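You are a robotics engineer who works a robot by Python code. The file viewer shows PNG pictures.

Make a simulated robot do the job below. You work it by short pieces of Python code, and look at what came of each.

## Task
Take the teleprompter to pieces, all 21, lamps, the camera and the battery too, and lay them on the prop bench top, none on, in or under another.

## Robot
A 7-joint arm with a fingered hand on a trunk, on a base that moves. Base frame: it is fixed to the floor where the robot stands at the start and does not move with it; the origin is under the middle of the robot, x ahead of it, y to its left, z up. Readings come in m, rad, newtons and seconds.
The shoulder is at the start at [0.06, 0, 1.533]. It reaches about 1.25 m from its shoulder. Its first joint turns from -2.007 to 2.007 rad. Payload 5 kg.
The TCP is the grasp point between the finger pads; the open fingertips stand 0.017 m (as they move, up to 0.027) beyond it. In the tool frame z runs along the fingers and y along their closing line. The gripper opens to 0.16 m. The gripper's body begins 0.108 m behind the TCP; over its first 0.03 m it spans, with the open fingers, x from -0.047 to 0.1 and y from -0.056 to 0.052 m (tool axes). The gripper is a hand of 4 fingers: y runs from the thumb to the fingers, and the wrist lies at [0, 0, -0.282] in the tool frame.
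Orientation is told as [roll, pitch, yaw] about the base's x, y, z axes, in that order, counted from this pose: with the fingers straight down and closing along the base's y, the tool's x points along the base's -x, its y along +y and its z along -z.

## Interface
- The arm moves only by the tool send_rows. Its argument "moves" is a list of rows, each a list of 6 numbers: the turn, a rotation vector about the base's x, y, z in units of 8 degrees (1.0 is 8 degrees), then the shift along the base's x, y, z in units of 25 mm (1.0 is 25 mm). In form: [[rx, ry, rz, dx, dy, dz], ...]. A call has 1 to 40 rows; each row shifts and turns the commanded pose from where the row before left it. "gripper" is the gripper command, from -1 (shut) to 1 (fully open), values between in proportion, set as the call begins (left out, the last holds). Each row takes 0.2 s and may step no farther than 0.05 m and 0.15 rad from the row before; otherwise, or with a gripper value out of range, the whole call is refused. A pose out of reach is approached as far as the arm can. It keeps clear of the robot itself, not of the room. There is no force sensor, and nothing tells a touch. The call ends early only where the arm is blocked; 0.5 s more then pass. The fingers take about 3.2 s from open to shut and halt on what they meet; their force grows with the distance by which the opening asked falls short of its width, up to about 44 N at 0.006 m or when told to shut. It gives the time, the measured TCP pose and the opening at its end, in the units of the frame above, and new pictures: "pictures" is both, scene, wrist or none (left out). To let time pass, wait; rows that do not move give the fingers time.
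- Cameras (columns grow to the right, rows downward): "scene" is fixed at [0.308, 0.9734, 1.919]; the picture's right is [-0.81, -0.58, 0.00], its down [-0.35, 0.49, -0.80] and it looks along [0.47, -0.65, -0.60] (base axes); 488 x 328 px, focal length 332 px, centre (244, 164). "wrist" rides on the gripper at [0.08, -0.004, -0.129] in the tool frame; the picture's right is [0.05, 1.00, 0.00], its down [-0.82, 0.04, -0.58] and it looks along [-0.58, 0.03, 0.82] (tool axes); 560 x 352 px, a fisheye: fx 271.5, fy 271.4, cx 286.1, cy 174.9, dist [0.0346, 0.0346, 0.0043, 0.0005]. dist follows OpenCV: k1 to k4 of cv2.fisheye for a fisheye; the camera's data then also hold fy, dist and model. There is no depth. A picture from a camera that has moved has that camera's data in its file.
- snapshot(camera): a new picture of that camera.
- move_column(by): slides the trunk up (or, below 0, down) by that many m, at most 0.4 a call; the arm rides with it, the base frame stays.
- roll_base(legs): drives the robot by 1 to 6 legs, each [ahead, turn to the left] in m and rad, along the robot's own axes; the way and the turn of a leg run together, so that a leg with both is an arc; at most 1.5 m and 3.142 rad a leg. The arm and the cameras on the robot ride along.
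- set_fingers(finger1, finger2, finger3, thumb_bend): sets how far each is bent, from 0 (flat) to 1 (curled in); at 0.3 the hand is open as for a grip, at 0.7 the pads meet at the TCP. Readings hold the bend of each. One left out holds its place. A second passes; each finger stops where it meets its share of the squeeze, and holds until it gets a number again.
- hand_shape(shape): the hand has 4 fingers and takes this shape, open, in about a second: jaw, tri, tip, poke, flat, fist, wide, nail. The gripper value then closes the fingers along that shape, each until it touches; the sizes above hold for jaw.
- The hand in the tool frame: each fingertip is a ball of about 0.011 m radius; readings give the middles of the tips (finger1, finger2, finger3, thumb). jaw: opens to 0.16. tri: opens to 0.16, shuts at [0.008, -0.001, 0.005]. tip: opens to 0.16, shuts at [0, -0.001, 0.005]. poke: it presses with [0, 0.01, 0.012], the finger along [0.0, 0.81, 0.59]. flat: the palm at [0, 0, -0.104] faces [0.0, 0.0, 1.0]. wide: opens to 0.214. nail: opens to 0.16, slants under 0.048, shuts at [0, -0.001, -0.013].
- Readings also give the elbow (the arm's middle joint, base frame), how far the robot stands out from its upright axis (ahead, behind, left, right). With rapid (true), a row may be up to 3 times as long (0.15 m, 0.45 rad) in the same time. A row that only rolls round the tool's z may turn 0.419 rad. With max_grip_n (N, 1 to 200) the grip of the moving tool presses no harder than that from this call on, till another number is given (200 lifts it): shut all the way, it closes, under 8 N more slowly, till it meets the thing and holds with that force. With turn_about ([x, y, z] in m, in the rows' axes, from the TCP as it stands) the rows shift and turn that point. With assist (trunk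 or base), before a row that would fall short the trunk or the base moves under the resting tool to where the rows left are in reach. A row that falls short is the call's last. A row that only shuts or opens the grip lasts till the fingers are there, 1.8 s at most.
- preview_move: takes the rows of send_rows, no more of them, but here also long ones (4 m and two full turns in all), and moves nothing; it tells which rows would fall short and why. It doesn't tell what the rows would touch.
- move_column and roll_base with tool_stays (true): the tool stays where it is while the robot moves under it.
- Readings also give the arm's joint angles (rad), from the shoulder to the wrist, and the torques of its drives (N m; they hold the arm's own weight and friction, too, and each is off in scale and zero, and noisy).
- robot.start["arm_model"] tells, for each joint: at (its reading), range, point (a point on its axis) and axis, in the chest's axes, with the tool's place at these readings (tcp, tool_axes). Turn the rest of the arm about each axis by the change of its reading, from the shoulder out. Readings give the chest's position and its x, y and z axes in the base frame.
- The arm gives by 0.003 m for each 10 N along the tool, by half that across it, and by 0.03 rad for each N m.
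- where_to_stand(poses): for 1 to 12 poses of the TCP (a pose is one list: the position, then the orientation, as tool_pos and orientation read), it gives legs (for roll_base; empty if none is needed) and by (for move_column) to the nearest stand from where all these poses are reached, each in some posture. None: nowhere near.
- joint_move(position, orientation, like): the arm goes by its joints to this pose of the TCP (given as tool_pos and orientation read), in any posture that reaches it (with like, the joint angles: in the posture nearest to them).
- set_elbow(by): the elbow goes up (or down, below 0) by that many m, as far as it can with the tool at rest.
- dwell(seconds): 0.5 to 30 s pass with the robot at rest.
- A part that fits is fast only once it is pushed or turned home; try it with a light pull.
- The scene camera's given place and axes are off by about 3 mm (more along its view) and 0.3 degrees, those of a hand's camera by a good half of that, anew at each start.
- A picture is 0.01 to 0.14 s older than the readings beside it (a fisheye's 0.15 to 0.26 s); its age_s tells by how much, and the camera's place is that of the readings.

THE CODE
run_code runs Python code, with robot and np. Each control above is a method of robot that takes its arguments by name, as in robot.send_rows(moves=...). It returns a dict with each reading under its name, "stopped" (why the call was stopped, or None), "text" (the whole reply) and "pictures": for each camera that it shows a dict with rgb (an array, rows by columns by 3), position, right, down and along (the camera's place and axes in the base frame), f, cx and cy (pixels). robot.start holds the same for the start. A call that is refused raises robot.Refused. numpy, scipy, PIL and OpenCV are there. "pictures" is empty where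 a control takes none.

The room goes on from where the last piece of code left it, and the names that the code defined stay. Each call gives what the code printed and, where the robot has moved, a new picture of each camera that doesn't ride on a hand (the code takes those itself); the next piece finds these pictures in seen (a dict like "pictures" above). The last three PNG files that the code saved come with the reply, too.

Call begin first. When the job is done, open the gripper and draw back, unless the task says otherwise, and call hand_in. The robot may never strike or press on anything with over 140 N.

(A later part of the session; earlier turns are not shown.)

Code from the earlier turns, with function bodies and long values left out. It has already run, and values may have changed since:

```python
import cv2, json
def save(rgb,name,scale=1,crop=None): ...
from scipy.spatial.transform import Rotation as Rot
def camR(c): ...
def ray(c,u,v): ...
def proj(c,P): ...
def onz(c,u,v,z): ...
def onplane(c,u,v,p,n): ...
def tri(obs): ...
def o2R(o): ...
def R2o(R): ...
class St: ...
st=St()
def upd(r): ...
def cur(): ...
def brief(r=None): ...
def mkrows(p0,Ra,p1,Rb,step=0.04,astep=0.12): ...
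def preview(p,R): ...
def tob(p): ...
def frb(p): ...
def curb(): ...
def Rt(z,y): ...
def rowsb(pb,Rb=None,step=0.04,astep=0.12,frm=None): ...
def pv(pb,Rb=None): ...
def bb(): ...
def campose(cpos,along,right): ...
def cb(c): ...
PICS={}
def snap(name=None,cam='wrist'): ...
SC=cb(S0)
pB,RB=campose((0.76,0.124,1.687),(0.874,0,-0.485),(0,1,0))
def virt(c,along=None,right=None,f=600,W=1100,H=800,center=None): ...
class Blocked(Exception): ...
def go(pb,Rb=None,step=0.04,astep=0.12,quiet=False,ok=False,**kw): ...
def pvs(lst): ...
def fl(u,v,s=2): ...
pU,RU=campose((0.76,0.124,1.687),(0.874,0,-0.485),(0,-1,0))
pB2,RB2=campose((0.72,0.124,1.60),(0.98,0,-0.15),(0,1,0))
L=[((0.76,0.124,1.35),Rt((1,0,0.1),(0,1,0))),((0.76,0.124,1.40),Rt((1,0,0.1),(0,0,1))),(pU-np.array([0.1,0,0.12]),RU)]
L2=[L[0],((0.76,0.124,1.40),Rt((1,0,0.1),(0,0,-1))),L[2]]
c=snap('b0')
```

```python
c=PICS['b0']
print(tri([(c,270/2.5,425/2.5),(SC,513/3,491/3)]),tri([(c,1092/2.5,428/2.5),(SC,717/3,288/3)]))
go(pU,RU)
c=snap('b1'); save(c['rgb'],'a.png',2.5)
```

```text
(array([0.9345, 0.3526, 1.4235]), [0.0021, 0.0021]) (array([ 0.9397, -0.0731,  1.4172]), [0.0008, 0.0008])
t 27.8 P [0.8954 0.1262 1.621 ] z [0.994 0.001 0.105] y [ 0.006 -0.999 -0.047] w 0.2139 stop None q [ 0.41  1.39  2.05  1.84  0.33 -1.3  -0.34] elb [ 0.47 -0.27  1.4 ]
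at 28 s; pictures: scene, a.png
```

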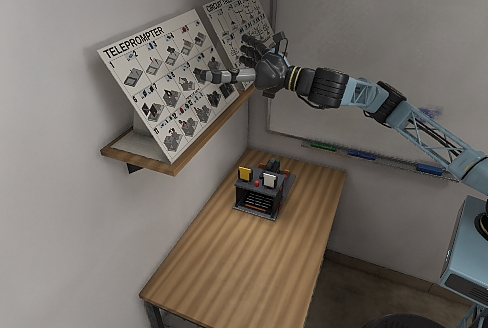

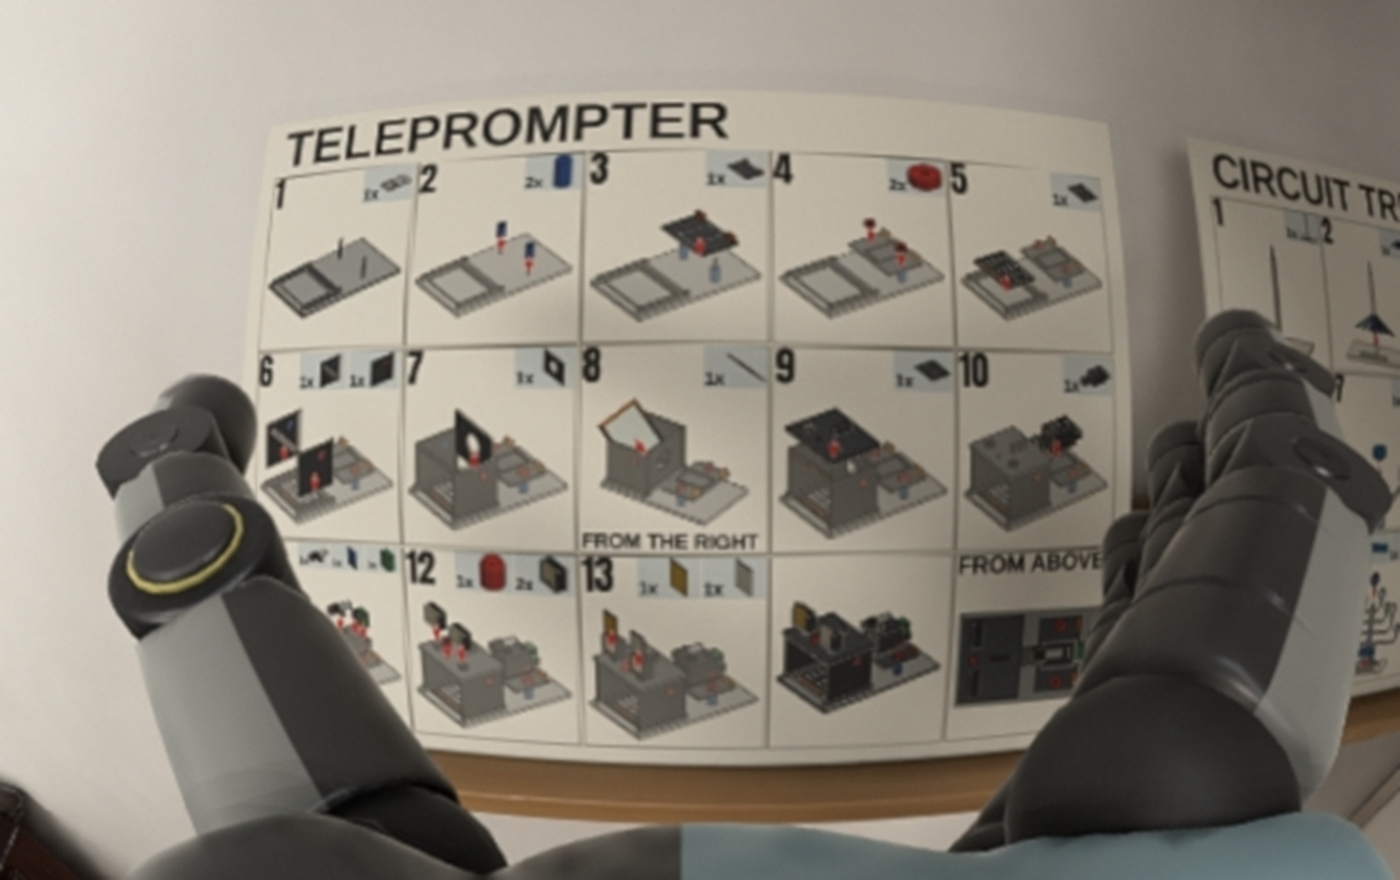

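```python
c1=PICS['b1']
tlp,e=tri([(c1,270/2.5,127/2.5),(SC,292/3,152/3)]); trp,e2=tri([(c1,1108/2.5,123/2.5),(SC,585/3,28/3)])
print(tlp,trp,e,e2)
blp=np.array([0.937,0.352,1.42]); 
bup=(tlp+trp)/2-np.array([0.937,0.14,1.42]); bup[1]=0; print(np.linalg.norm(bup)); bup/=np.linalg.norm(bup); bn=np.array([-bup[2],0,bup[0]]); print(bup,bn)
def boardpt(a,b): return blp+np.array([0,-a,0])+bup*b
def rect(c,a0,a1,b0,b1,res=0.00016):
    aa,bb_=np.meshgrid(np.arange(a0,a1,res),np.arange(b1,b0,-res))
    P=blp+aa[...,None]*np.array([0,-1,0])+bb_[...,None]*bup
    m=proj(c,P).astype(np.float32)
    return cv2.remap(np.asarray(c['rgb']).astype(np.uint8),m[...,0],m[...,1],cv2.INTER_LANCZOS4)
def bview(a,b,d=0.195):
    al=np.array([np.cos(np.radians(40)),0,-np.sin(np.radians(40))])
    cp=boardpt(a,b)+bn*d
    p,R=campose(cp,al,(0,-1,0))
    tips=[p+R@np.array(t) for t in st.r['fingertips']]
    return p,R,min((t-blp)@bn-0.011 for t in tips)
print(bview(0.13,0.22))
```

```text
[1.0809 0.3507 1.6845] [ 1.0821 -0.0692  1.6834] [0.0009, 0.0009] [0.0017, 0.0017]
0.3009290117927842
[0.4802 0.     0.8772] [-0.8772  0.      0.4802]
(array([0.9926, 0.2208, 1.6147]), array([[ 0.0825, -0.0064,  0.9966],
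       [-0.0497, -0.9988, -0.0023],
       [ 0.9954, -0.0494, -0.0827]]), np.float64(0.030711469548464477))
at 28 s; pictures: none, as the robot has not moved
```

```python
views=[(0.12,0.19),(0.30,0.19),(0.30,0.09),(0.12,0.09)]
for i,(a,b) in enumerate(views):
    p,R,cl=bview(a,b,0.197)
    go(p,R,step=0.025)
    snap('bb%d'%i)
go(pU-np.array([0.1,0,0.1]),RU)
save(rect(PICS['bb0'],0.0,0.255,0.085,0.26,0.00017),'a.png')
save(rect(PICS['bb1'],0.17,0.425,0.085,0.26,0.00017),'b.png')
```

```text
t 29.4 P [0.976  0.2277 1.5888] z [ 0.997 -0.004 -0.076] y [-0.007 -0.999 -0.048] w 0.2139 stop None q [ 0.16  1.34  1.98  1.52  0.44 -1.3  -0.4 ] elb [ 0.52 -0.15  1.42]
t 31.5 P [0.9777 0.0528 1.5887] z [ 0.997 -0.001 -0.083] y [-0.006 -0.998 -0.056] w 0.2139 stop None q [ 0.44  1.39  2.07  1.63  0.56 -1.18 -0.51] elb [ 0.47 -0.28  1.39]
t 33.0 P [0.9278 0.0496 1.5029] z [ 0.997 -0.003 -0.083] y [-0.006 -0.999 -0.044] w 0.2139 stop None q [ 0.53  1.5   2.02  1.87  0.46 -1.25 -0.41] elb [ 0.45 -0.32  1.34]
t 35.2 P [0.9292 0.2311 1.5003] z [ 0.996 -0.003 -0.088] y [-0.008 -0.999 -0.052] w 0.2139 stop None q [ 0.21  1.42  1.94  1.74  0.37 -1.41 -0.3 ] elb [ 0.52 -0.18  1.36]
t 36.8 P [0.7972 0.1239 1.5181] z [ 0.994 -0.002  0.112] y [ 0.004 -0.999 -0.052] w 0.2139 stop None q [ 0.51  1.48  1.98  2.19  0.23 -1.5  -0.22] elb [ 0.45 -0.31  1.35]
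at 37 s; pictures: scene, a.png, b.png
```

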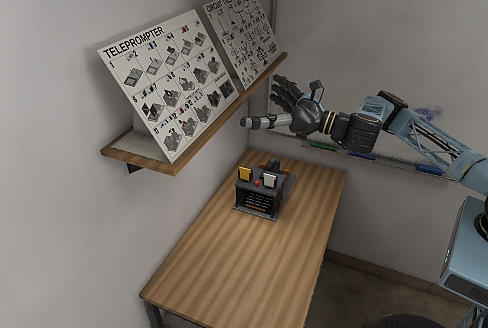

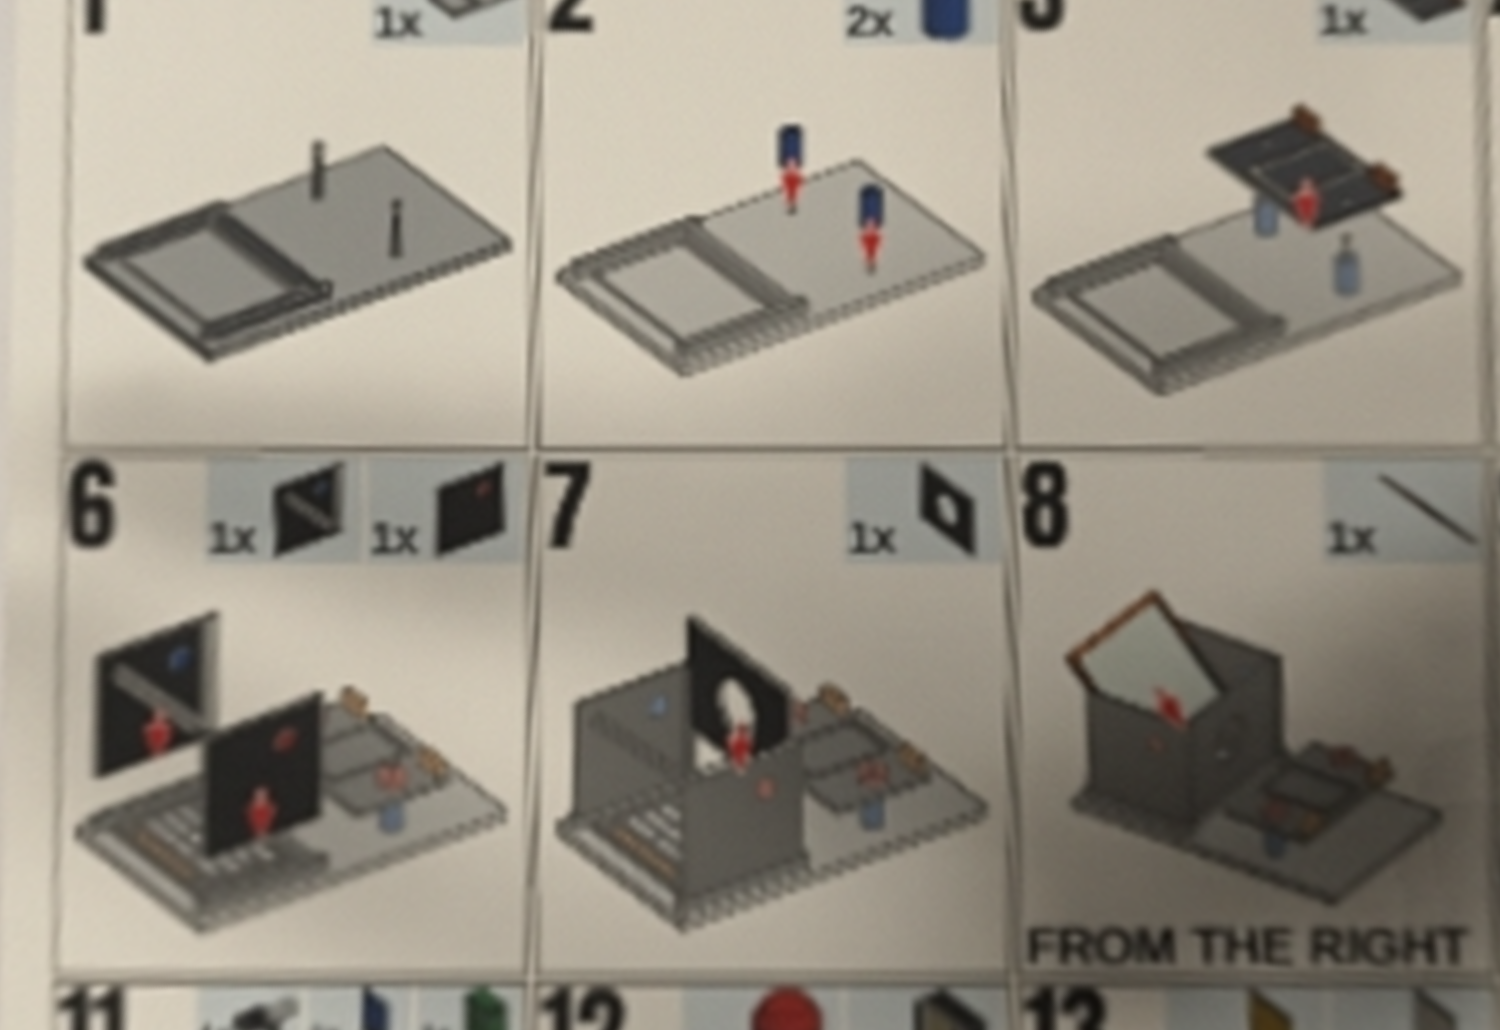

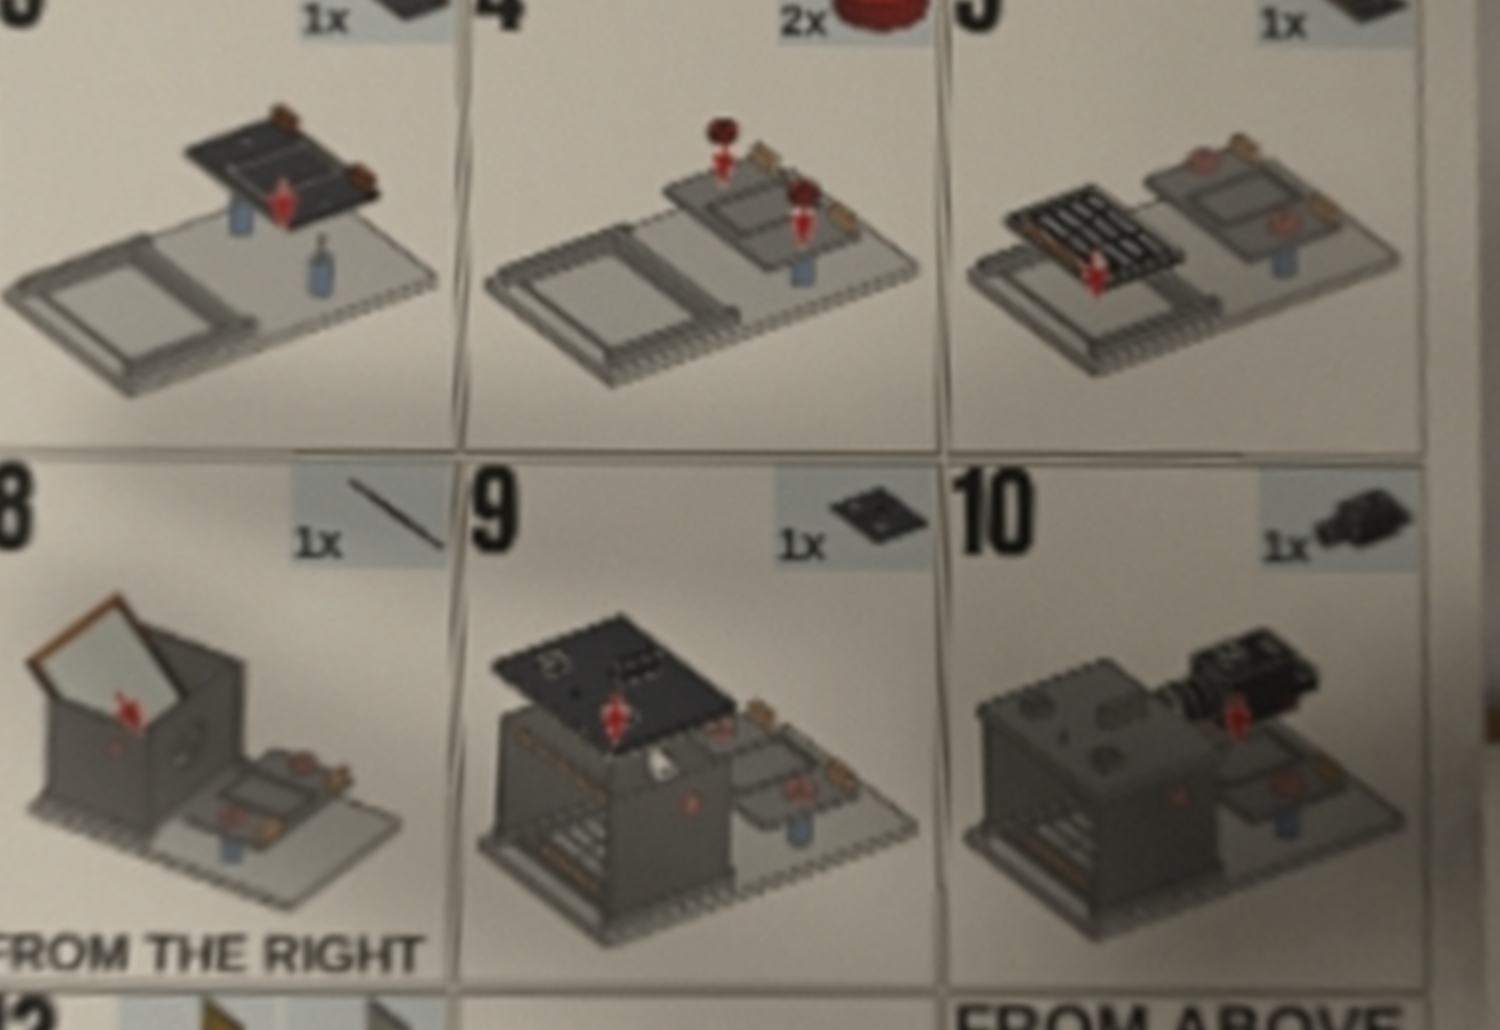

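```python
save(rect(PICS['bb3'],0.0,0.255,0.0,0.18,0.00017),'a.png')
save(rect(PICS['bb2'],0.17,0.425,0.0,0.18,0.00017),'b.png')
```

```text
at 37 s; pictures: a.png, b.png
```

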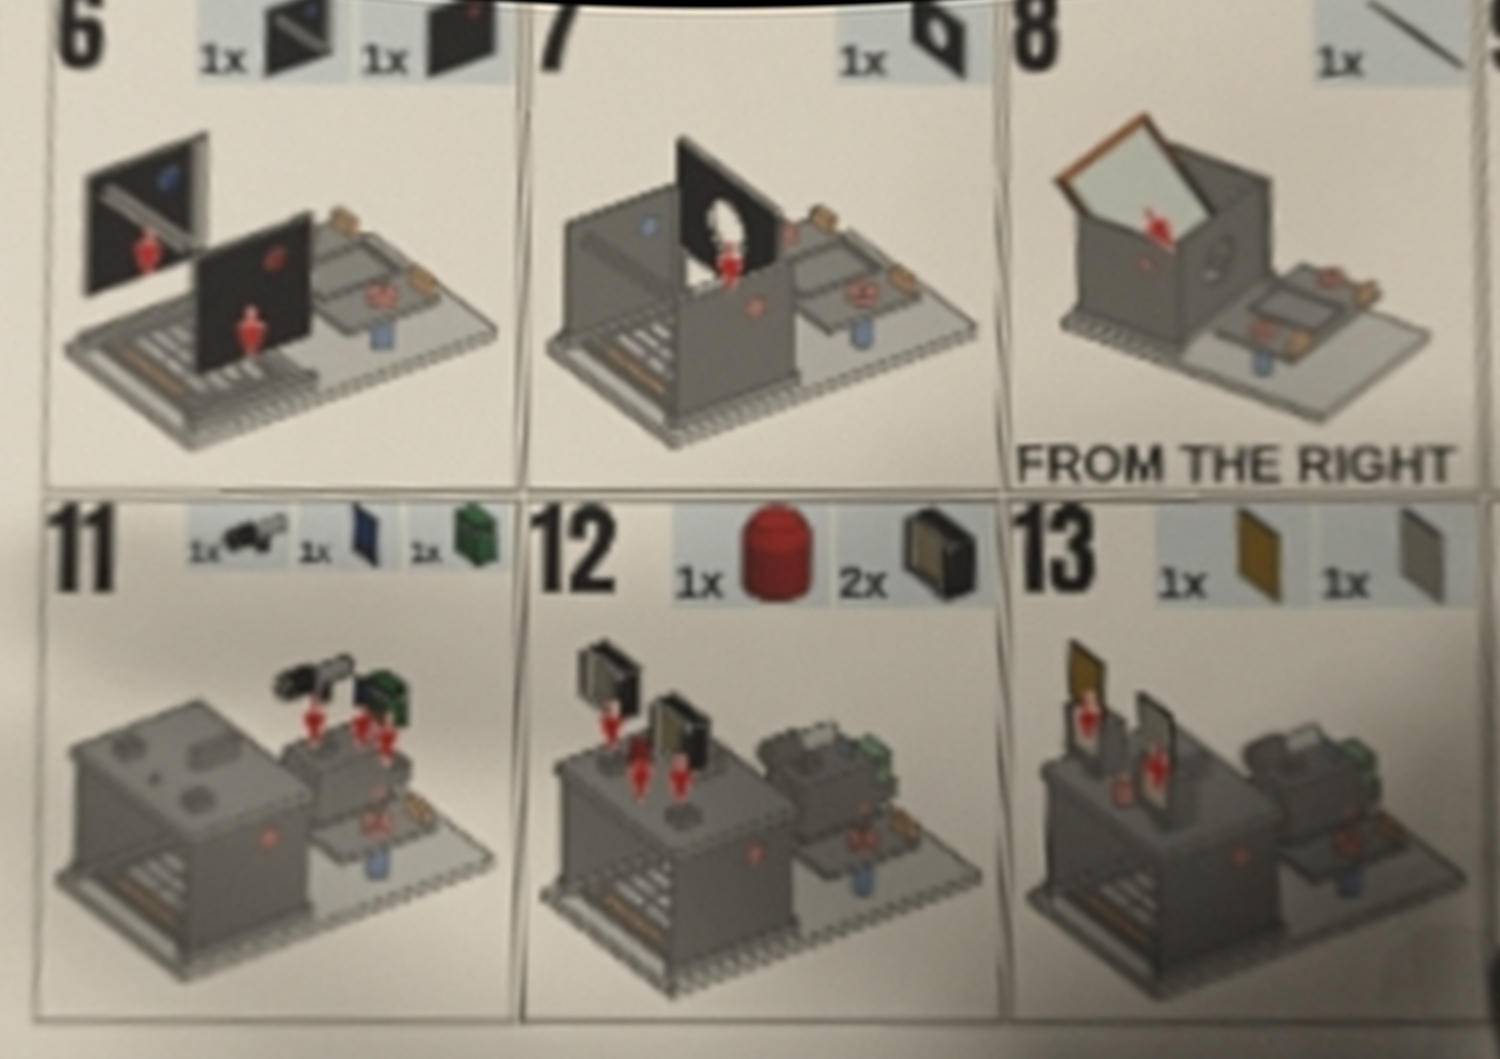

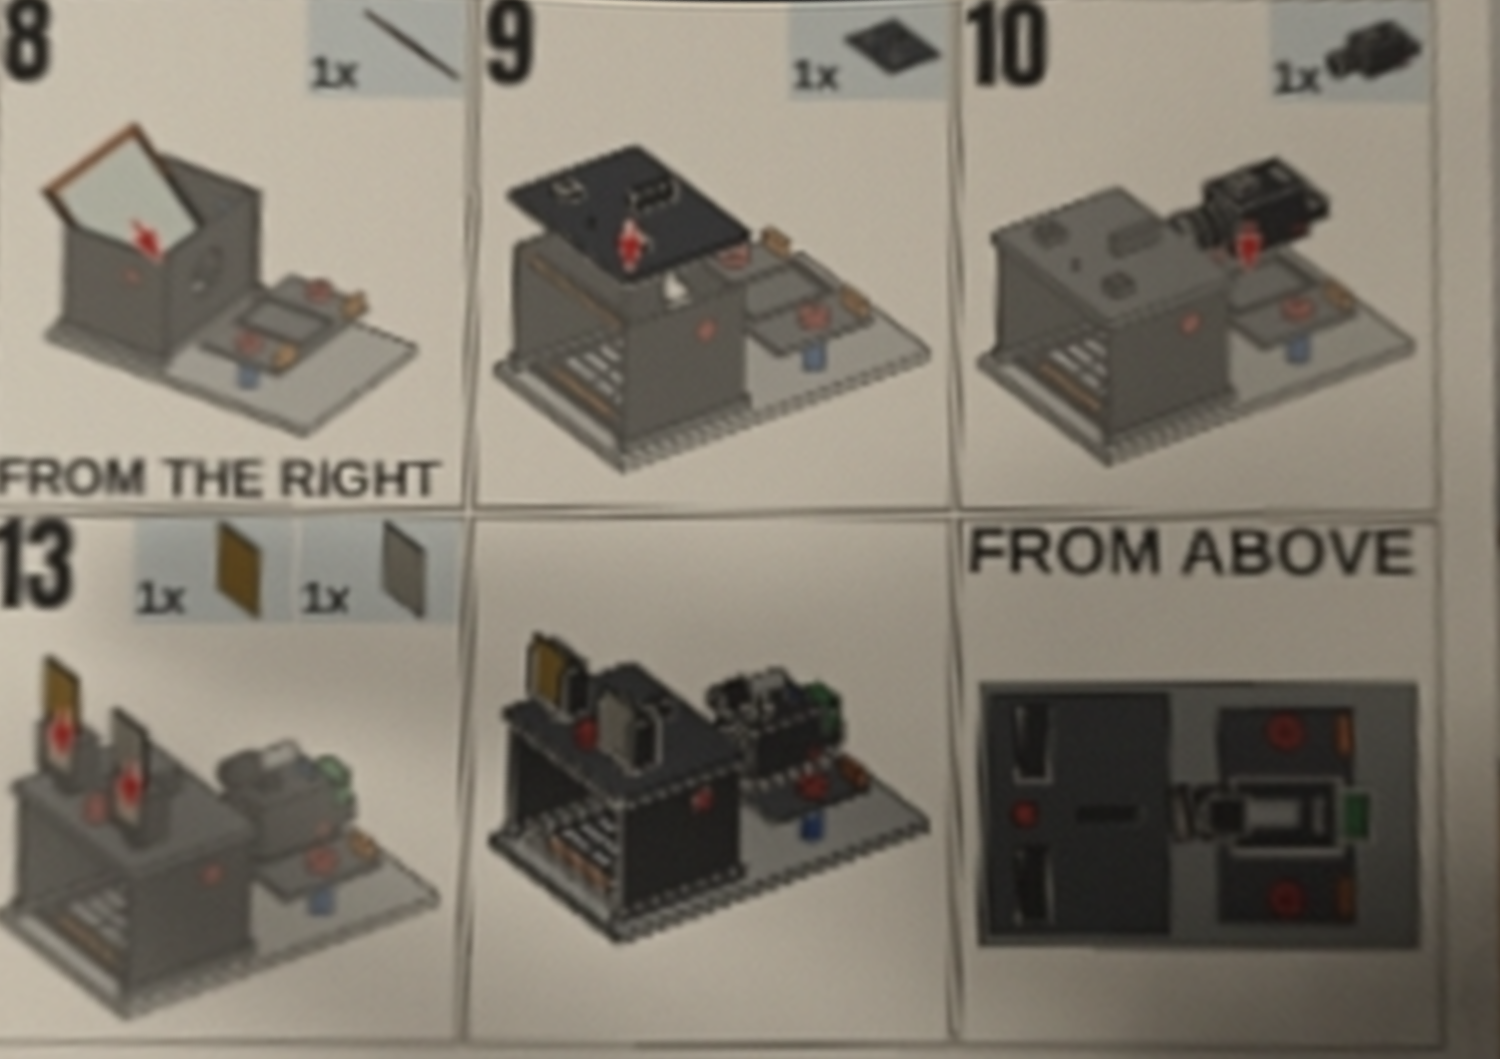

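```python
def Rd(tilt=0,yaw=0,roll=0):
    # fingers down, tilted forward by tilt (deg) about the closing axis; yaw about vertical; roll about tool x first
    R=Rt((0,0,-1),(0,1,0))
    return Rot.from_euler('z',yaw,degrees=True).as_matrix()@Rot.from_euler('x',roll,degrees=True).as_matrix()@Rot.from_euler('y',-tilt,degrees=True).as_matrix()@R
print(Rd(30))
L=[((0.78,0.05,1.35),Rt((1,0,-0.2),(0,0,1))),((0.76,-0.05,1.2),Rd(60)),((0.68,-0.2,1.1),Rd(10))]
print(pvs(L))
for pb,R in L: go(pb,R)
print(st.r['text'])
```

```text
[[-0.866  0.     0.5  ]
 [ 0.     1.     0.   ]
 [-0.5    0.    -0.866]]
12 every row is in reach
t 40.3 P [0.7792 0.0491 1.3518] z [ 0.98   0.002 -0.197] y [0.197 0.003 0.98 ] w 0.2139 stop None q [ 0.8   0.95  1.56  2.32  0.52 -1.15 -1.21] elb [ 0.31 -0.33  1.57]
t 43.5 P [ 0.7601 -0.0509  1.201 ] z [ 0.87   0.003 -0.493] y [-0.004  1.    -0.   ] w 0.2139 stop None q [ 0.67  0.56  0.95  2.33  0.32 -0.65 -2.23] elb [ 0.26 -0.22  1.7 ]
t 46.1 P [ 0.6788 -0.2003  1.1   ] z [ 0.17  -0.006 -0.985] y [ 0.003  1.    -0.006] w 0.2139 stop None q [-0.12  0.5  -0.26  1.96  0.33  0.55 -2.16] elb [ 0.33 -0.05  1.7 ]
clock: 46.1
tool_pos: [0.7062, -0.0459, 1.1]
orientation: [-0.006, -0.171, 0.22]
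gripper_width: 0.2139
shape: wide
bend: [0.08, 0.08, 0.08, 0.0]
fingertips: [[0.0301, 0.119, -0.0116], [-0.0001, 0.1182, -0.0125], [-0.0303, 0.1193, -0.0125], [0.0008, -0.1192, -0.0162]]
joint angles: [-0.115, 0.503, -0.257, 1.957, 0.332, 0.552, -2.161]
joint torques: [-10.23, -37.37, -2.1, -15.37, -0.17, -0.28, 0.64]
elbow: [0.3364, 0.0205, 1.7002]
joints allow a turn about the tool's z of: [5.76, -2.094]
trunk travel left (down, up): [-0.639, 0.351]
robot x, y, heading: [-0.0009, -0.0004, -0.002]
stands out: [0.747, 0.31, 0.35, 0.35]
chest position: [0.0002, -0.0003, 1.2847]
chest axes: [[1.0, 0.0001, -0.0001], [-0.0001, 1.0, -0.0001], [0.0001, 0.0001, 1.0]]
at 46 s; pictures: scene
```

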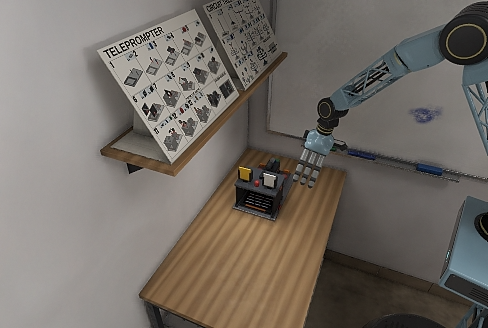

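```python
r=upd(robot.roll_base(legs=[[0,-0.45],[0.18,0],[0,0.674]],tool_stays=True))
print(r['text']); bb()
print(tob([*r['robot x, y, heading'][:2],0]))
```

```text
clock: 53.5
tool_pos: [0.7058, -0.0468, 1.1008]
orientation: [-0.01, -0.163, 0.219]
gripper_width: 0.2139
shape: wide
bend: [0.08, 0.08, 0.08, 0.0]
fingertips: [[0.0301, 0.119, -0.0116], [-0.0001, 0.1182, -0.0125], [-0.0303, 0.1193, -0.0125], [0.0008, -0.1192, -0.0162]]
joint angles: [-0.511, 0.501, -0.133, 1.943, 0.19, 0.548, -1.997]
joint torques: [-9.63, -39.24, -1.07, -14.88, 0.1, -0.36, 0.41]
elbow: [0.332, -0.0172, 1.7007]
trunk travel left (down, up): [-0.639, 0.351]
robot x, y, heading: [0.0001, -0.0017, -0.456]
stands out: [0.747, 0.31, 0.395, 0.35]
chest position: [0.0003, 0.0009, 1.2845]
chest axes: [[0.8996, -0.4367, 0.0011], [0.4367, 0.8996, -0.001], [-0.0005, 0.0014, 1.0]]
stopped in leg 2: the robot was blocked; the commanded pose is now the measured one
t 53.5 P [ 0.6782 -0.2011  1.1008] z [ 0.162 -0.01  -0.987] y [ 0.005  1.    -0.01 ] w 0.2139 stop stopped in leg 2: the robot was blocked; the commanded pose is now the measured one q [-0.51  0.5  -0.13  1.94  0.19  0.55 -2.  ] elb [ 0.32 -0.09  1.7 ]
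[-0.0003 -0.0017  0.    ]
at 54 s; pictures: scene
```

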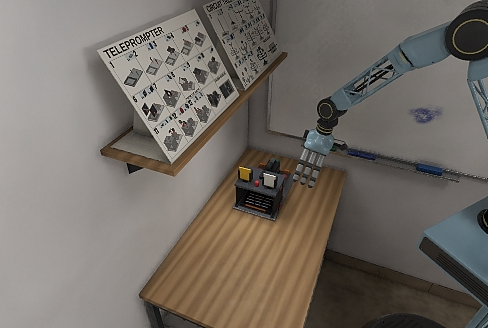

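```python
save(seen['scene']['rgb'],'b.png',3)
L=[((0.47,-0.22,1.05),Rd(-35))]
print(pvs(L))
go(*L[0])
c=snap('f0'); save(np.rot90(c['rgb'],2),'a.png',2.5)
```

```text
2 every row is in reach
t 55.4 P [ 0.4702 -0.2199  1.0506] z [-0.571 -0.003 -0.821] y [ 0.001  1.    -0.004] w 0.2139 stop None q [-0.58  0.67 -0.26  1.95 -0.04  1.12 -1.89] elb [ 0.39 -0.08  1.65]
at 55 s; pictures: scene, b.png, a.png
```

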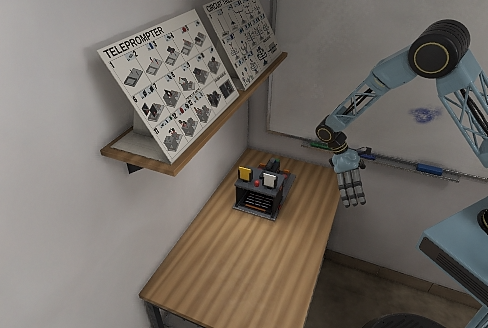

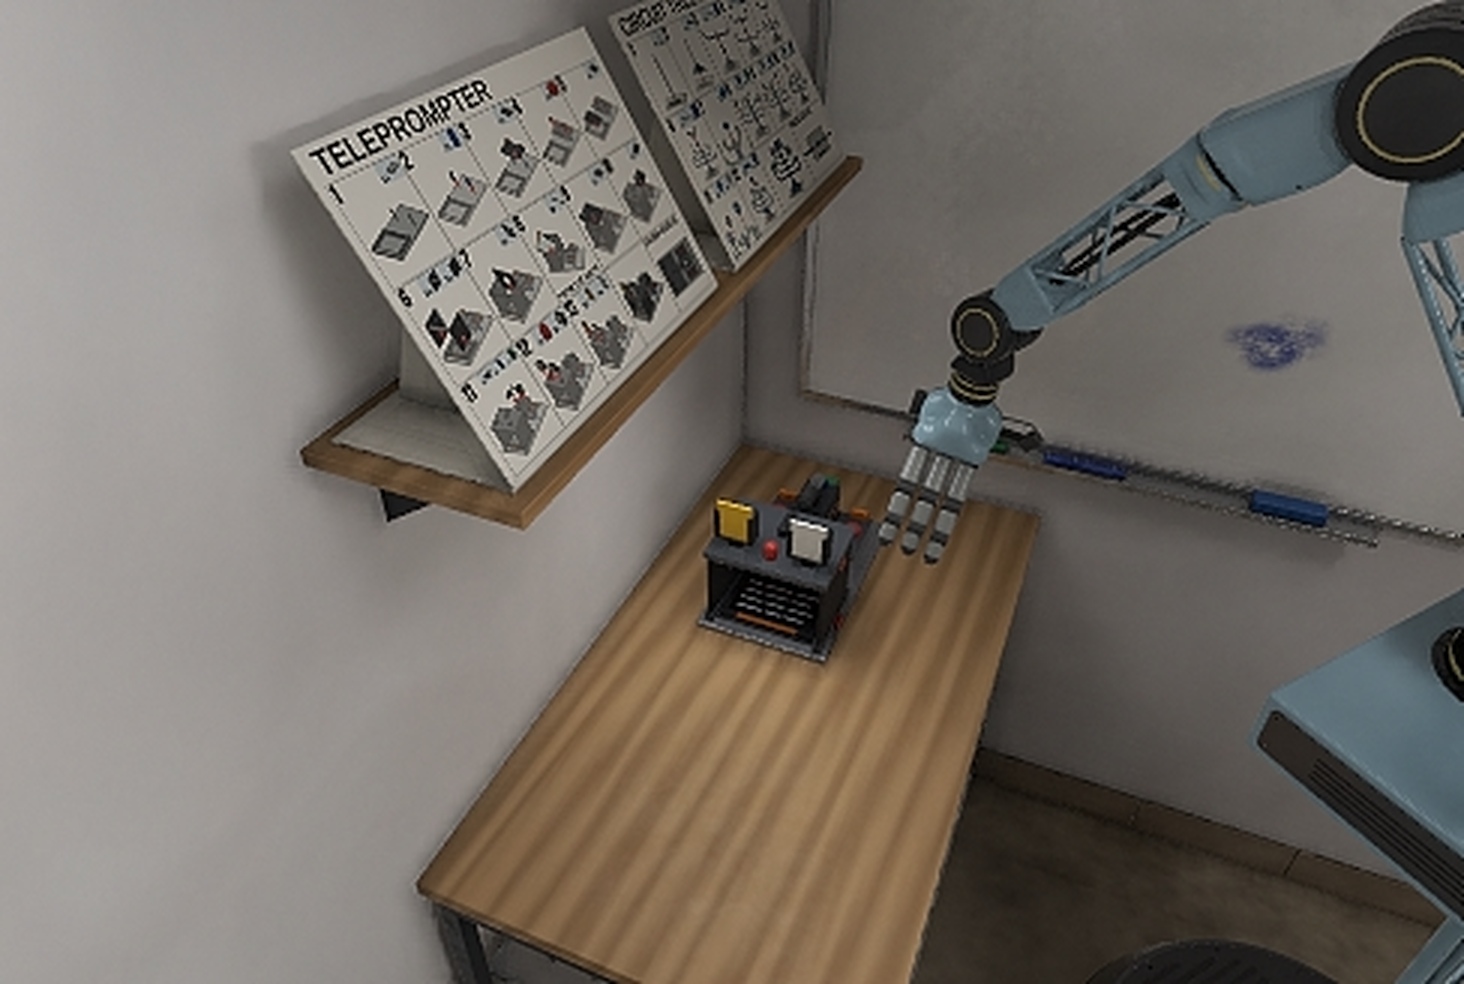

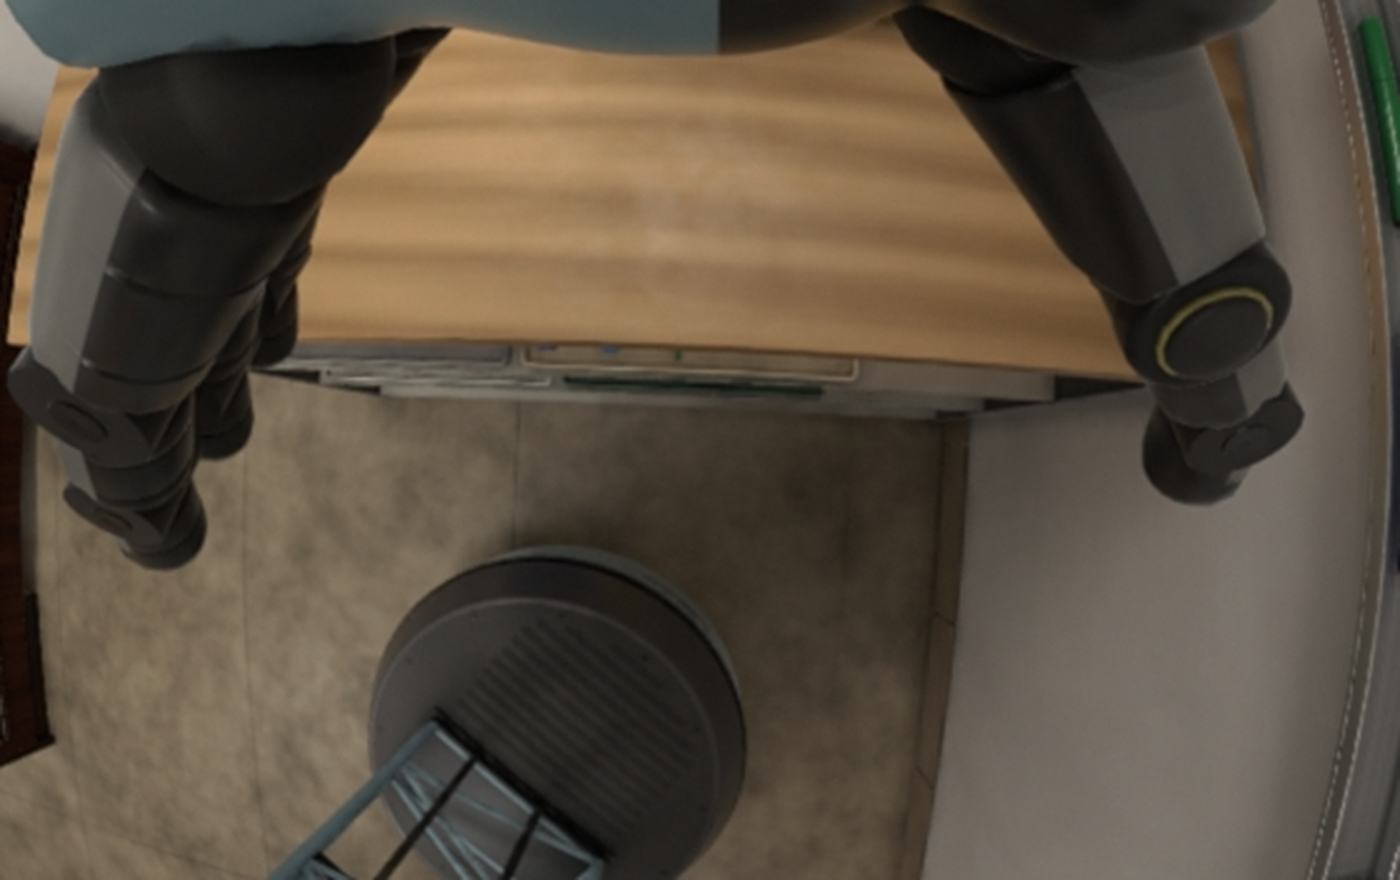

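```python
for sg in (1,-1):
    L=[((0.6,-0.15,1.08),Rd(0,sg*90)),((0.6,-0.1,1.1),Rd(20,sg*170)),((0.55,-0.1,1.15),Rd(50,sg*180))]
    print(pvs(L))
print(st.r['joints allow a turn about the tool\'s z of'])
```

```text
11 would fall short: row 8, 9, 10, 11 (row 8: joint 6, 7 at its end (1 is at the shoulder); short by 0.009 m and 0.244 rad; another posture of the arm reaches the last pose; with assist the robot looks for a place from which the rows are in reach)
11 every row is in reach
[5.934, -2.269]
at 55 s; pictures: scene
```

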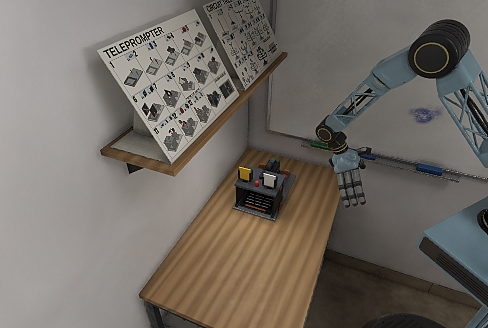

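```python
for pb,R in L: go(pb,R)
c=snap('f1'); save(np.rot90(c['rgb'],2),'a.png',2.5)
```

```text
t 58.6 P [ 0.5991 -0.15    1.0785] z [-0.002  0.004 -1.   ] y [ 1.    -0.005 -0.002] w 0.2139 stop None q [-0.94  0.53 -0.57  2.06  0.46  0.68 -0.61] elb [0.33 0.02 1.7 ]
t 61.3 P [ 0.6009 -0.1005  1.0997] z [-0.336 -0.064 -0.94 ] y [ 0.175 -0.984  0.005] w 0.2139 stop None q [-1.3   0.83 -0.99  1.83  0.55  1.2   0.8 ] elb [0.38 0.16 1.6 ]
t 62.6 P [ 0.5509 -0.098   1.1504] z [-0.763 -0.002 -0.646] y [ 0.002 -1.     0.001] w 0.2139 stop None q [-1.2   0.98 -0.96  1.63  0.37  1.74  0.95] elb [0.43 0.14 1.54]
at 63 s; pictures: scene, a.png
```

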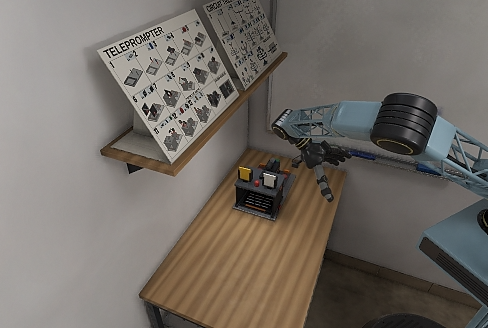

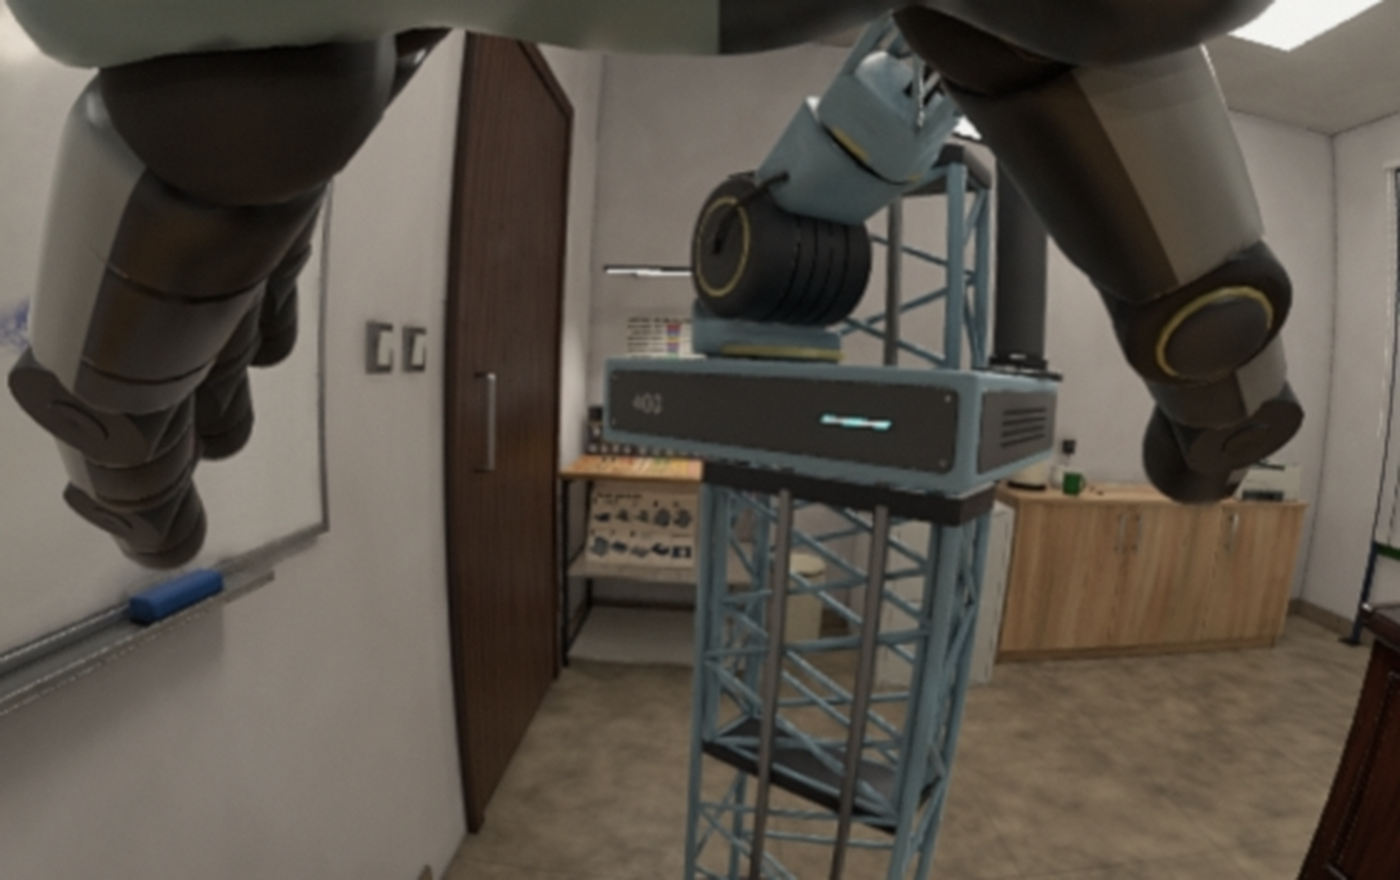

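```python
c=PICS['f1']; print(c['position'],c['along'])
for u,v in [(995,360),(1046,360),(1020,200),(607,358),(975,372),(960,145)]:
    o,d=ray(c,*fl(u,v,2.5)); print(d, [ (o+d*t).round(3) for t in (0.6,0.75,0.9)])
print(st.r['text'])
L=[((0.6,-0.1,1.1),Rd(20,-170)),((0.6,-0.15,1.08),Rd(0,-90)),((0.65,-0.1,1.08),Rd(20,0)),((0.78,0.05,1.15),Rt((1,0.3,0),(0,1,0))),((0.66,0.2,1.33),Rt((0.1,0.7,0.7),(-0.7,0.5,-0.4)))]
print(pvs(L)); print(L[-1][1])
```

```text
[ 0.6984 -0.0951  1.1703] [-0.9956 -0.0325 -0.0876]
[-0.9134  0.4036  0.0534] [array([0.15 , 0.147, 1.202]), array([0.013, 0.208, 1.21 ]), array([-0.124,  0.268,  1.218])]
[-0.8816  0.4685  0.0571] [array([0.169, 0.186, 1.205]), array([0.037, 0.256, 1.213]), array([-0.095,  0.327,  1.222])]
[-0.8666  0.4172  0.2737] [array([0.178, 0.155, 1.335]), array([0.048, 0.218, 1.376]), array([-0.082,  0.28 ,  1.417])]
[-0.9883 -0.1492  0.031 ] [array([ 0.105, -0.185,  1.189]), array([-0.043, -0.207,  1.194]), array([-0.191, -0.229,  1.198])]
[-0.925   0.3784  0.035 ] [array([0.143, 0.132, 1.191]), array([0.005, 0.189, 1.197]), array([-0.134,  0.245,  1.202])]
[-0.8771  0.3333  0.3459] [array([0.172, 0.105, 1.378]), array([0.041, 0.155, 1.43 ]), array([-0.091,  0.205,  1.482])]
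clock: 62.6
tool_pos: [0.559, 0.0257, 1.1504]
orientation: [0.001, -0.868, -2.918]
gripper_width: 0.2139
shape: wide
bend: [0.08, 0.08, 0.08, 0.0]
fingertips: [[0.0301, 0.119, -0.0116], [-0.0001, 0.1182, -0.0125], [-0.0303, 0.1193, -0.0125], [0.0008, -0.1192, -0.0162]]
joint angles: [-1.203, 0.977, -0.963, 1.63, 0.37, 1.737, 0.949]
joint torques: [-8.78, -44.03, -12.65, -11.52, -1.14, 1.38, 0.33]
elbow: [0.3915, 0.2363, 1.5405]
joints allow a turn about the tool's z of: [2.443, -5.236]
trunk travel left (down, up): [-0.639, 0.351]
robot x, y, heading: [0.0001, -0.0017, -0.456]
stands out: [0.72, 0.31, 0.49, 0.35]
chest position: [0.0006, 0.001, 1.2846]
chest axes: [[0.8996, -0.4368, 0.0009], [0.4368, 0.8996, -0.0012], [-0.0003, 0.0015, 1.0]]
19 every row is in reach
[[ 0.6674 -0.7379  0.1005]
 [ 0.4767  0.527   0.7035]
 [-0.5721 -0.4216  0.7035]]
at 63 s; pictures: scene
```

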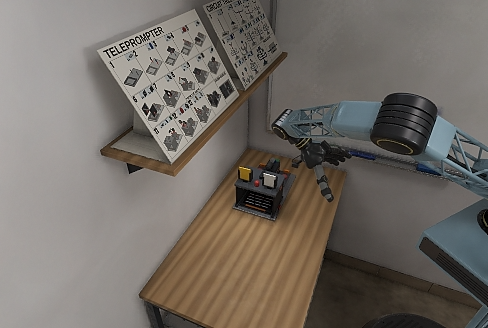

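```python
for pb,R in L: go(pb,R)
c=snap('f2'); save(np.rot90(c['rgb'],2),'a.png',2.5)
```

```text
t 64.1 P [ 0.5981 -0.1002  1.1015] z [-0.349 -0.057 -0.936] y [ 0.172 -0.985 -0.004] w 0.2139 stop None q [-1.29  0.83 -0.98  1.83  0.54  1.21  0.8 ] elb [0.38 0.15 1.61]
t 66.9 P [ 0.6014 -0.152   1.0793] z [ 0.003  0.003 -1.   ] y [1.    0.002 0.003] w 0.2139 stop None q [-0.92  0.53 -0.55  2.06  0.45  0.67 -0.61] elb [0.33 0.01 1.7 ]
t 70.2 P [ 0.6511 -0.0979  1.0806] z [ 0.339 -0.004 -0.941] y [-0.003  1.    -0.006] w 0.2139 stop None q [-0.54  0.42  0.02  2.2   0.15  0.18 -1.84] elb [ 0.29 -0.07  1.72]
t 72.9 P [0.7795 0.0484 1.1497] z [ 0.957  0.29  -0.006] y [-0.29   0.957  0.002] w 0.2139 stop None q [-0.2   0.88  0.53  2.28 -0.38 -1.36 -1.92] elb [ 0.42 -0.21  1.57]
t 75.5 P [0.6601 0.1993 1.3291] z [0.096 0.7   0.707] y [-0.738  0.527 -0.422] w 0.2139 stop None q [-0.18  1.07  0.7   1.96 -1.51 -1.75 -1.99] elb [ 0.46 -0.23  1.5 ]
at 75 s; pictures: scene, a.png
```

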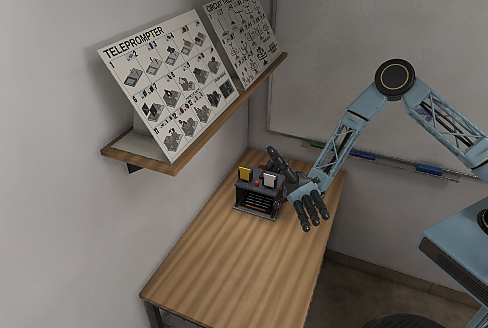

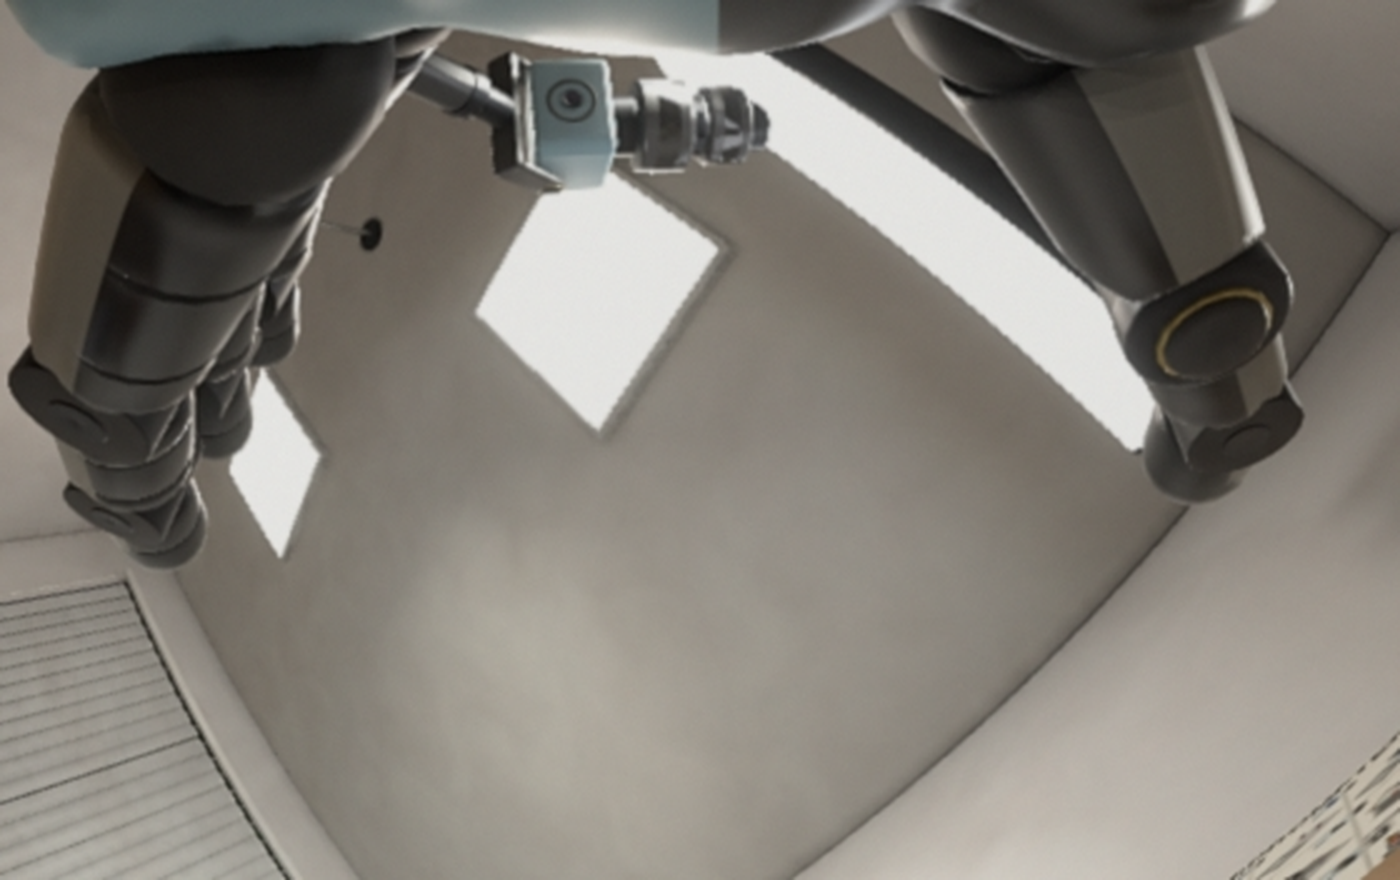

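```python
c=PICS['f2']; print(c['position'],c['along'])
print(tri([(c,*fl(1135,452,2.5)),(PICS['u2'],*fl(665,213))]))
for n,(u,v) in dict(headtop=(768,125),head=(570,120),post=(420,70),lampedge=(770,150),lampend=(655,58),lampend2=(1135,452),dark=(820,47)).items():
    o,d=ray(c,*fl(u,v,2.5)); print(n,d, [onz(c,*fl(u,v,2.5),z).round(2) for z in (1.7,1.8,1.9,2.0,2.1,2.3)])
save(np.rot90(c['rgb'],2),'a.png',6,(140,0,360,110))
```

```text
[0.7045 0.1454 1.1941] [-0.3292  0.3127  0.8909]
(array([0.8796, 0.0724, 2.1804]), [0.0006, 0.0006])
headtop [-0.4884 -0.1325  0.8625] [array([0.42, 0.07, 1.7 ]), array([0.36, 0.05, 1.8 ]), array([0.3 , 0.04, 1.9 ]), array([0.25, 0.02, 2.  ]), array([0.19, 0.01, 2.1 ]), array([ 0.08, -0.02,  2.3 ])]
head [-0.6841  0.0125  0.7293] [array([0.23, 0.15, 1.7 ]), array([0.14, 0.16, 1.8 ]), array([0.04, 0.16, 1.9 ]), array([-0.05,  0.16,  2.  ]), array([-0.15,  0.16,  2.1 ]), array([-0.33,  0.16,  2.3 ])]
post [-0.8228  0.0542  0.5657] [array([-0.03,  0.19,  1.7 ]), array([-0.18,  0.2 ,  1.8 ]), array([-0.32,  0.21,  1.9 ]), array([-0.47,  0.22,  2.  ]), array([-0.61,  0.23,  2.1 ]), array([-0.9 ,  0.25,  2.3 ])]
lampedge [-0.4705 -0.1047  0.8762] [array([0.43, 0.08, 1.7 ]), array([0.38, 0.07, 1.8 ]), array([0.33, 0.06, 1.9 ]), array([0.27, 0.05, 2.  ]), array([0.22, 0.04, 2.1 ]), array([0.11, 0.01, 2.3 ])]
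lampend [-0.6394 -0.1238  0.7588] [array([0.28, 0.06, 1.7 ]), array([0.19, 0.05, 1.8 ]), array([0.11, 0.03, 1.9 ]), array([0.03, 0.01, 2.  ]), array([-0.06, -0.  ,  2.1 ]), array([-0.23, -0.04,  2.3 ])]
lampend2 [ 0.174  -0.0722  0.9821] [array([0.79, 0.11, 1.7 ]), array([0.81, 0.1 , 1.8 ]), array([0.83, 0.09, 1.9 ]), array([0.85, 0.09, 2.  ]), array([0.86, 0.08, 2.1 ]), array([0.9 , 0.06, 2.3 ])]
dark [-0.478  -0.2616  0.8385] [array([ 0.42, -0.01,  1.7 ]), array([ 0.36, -0.04,  1.8 ]), array([ 0.3 , -0.07,  1.9 ]), array([ 0.25, -0.11,  2.  ]), array([ 0.19, -0.14,  2.1 ]), array([ 0.07, -0.2 ,  2.3 ])]
at 75 s; pictures: a.png
```

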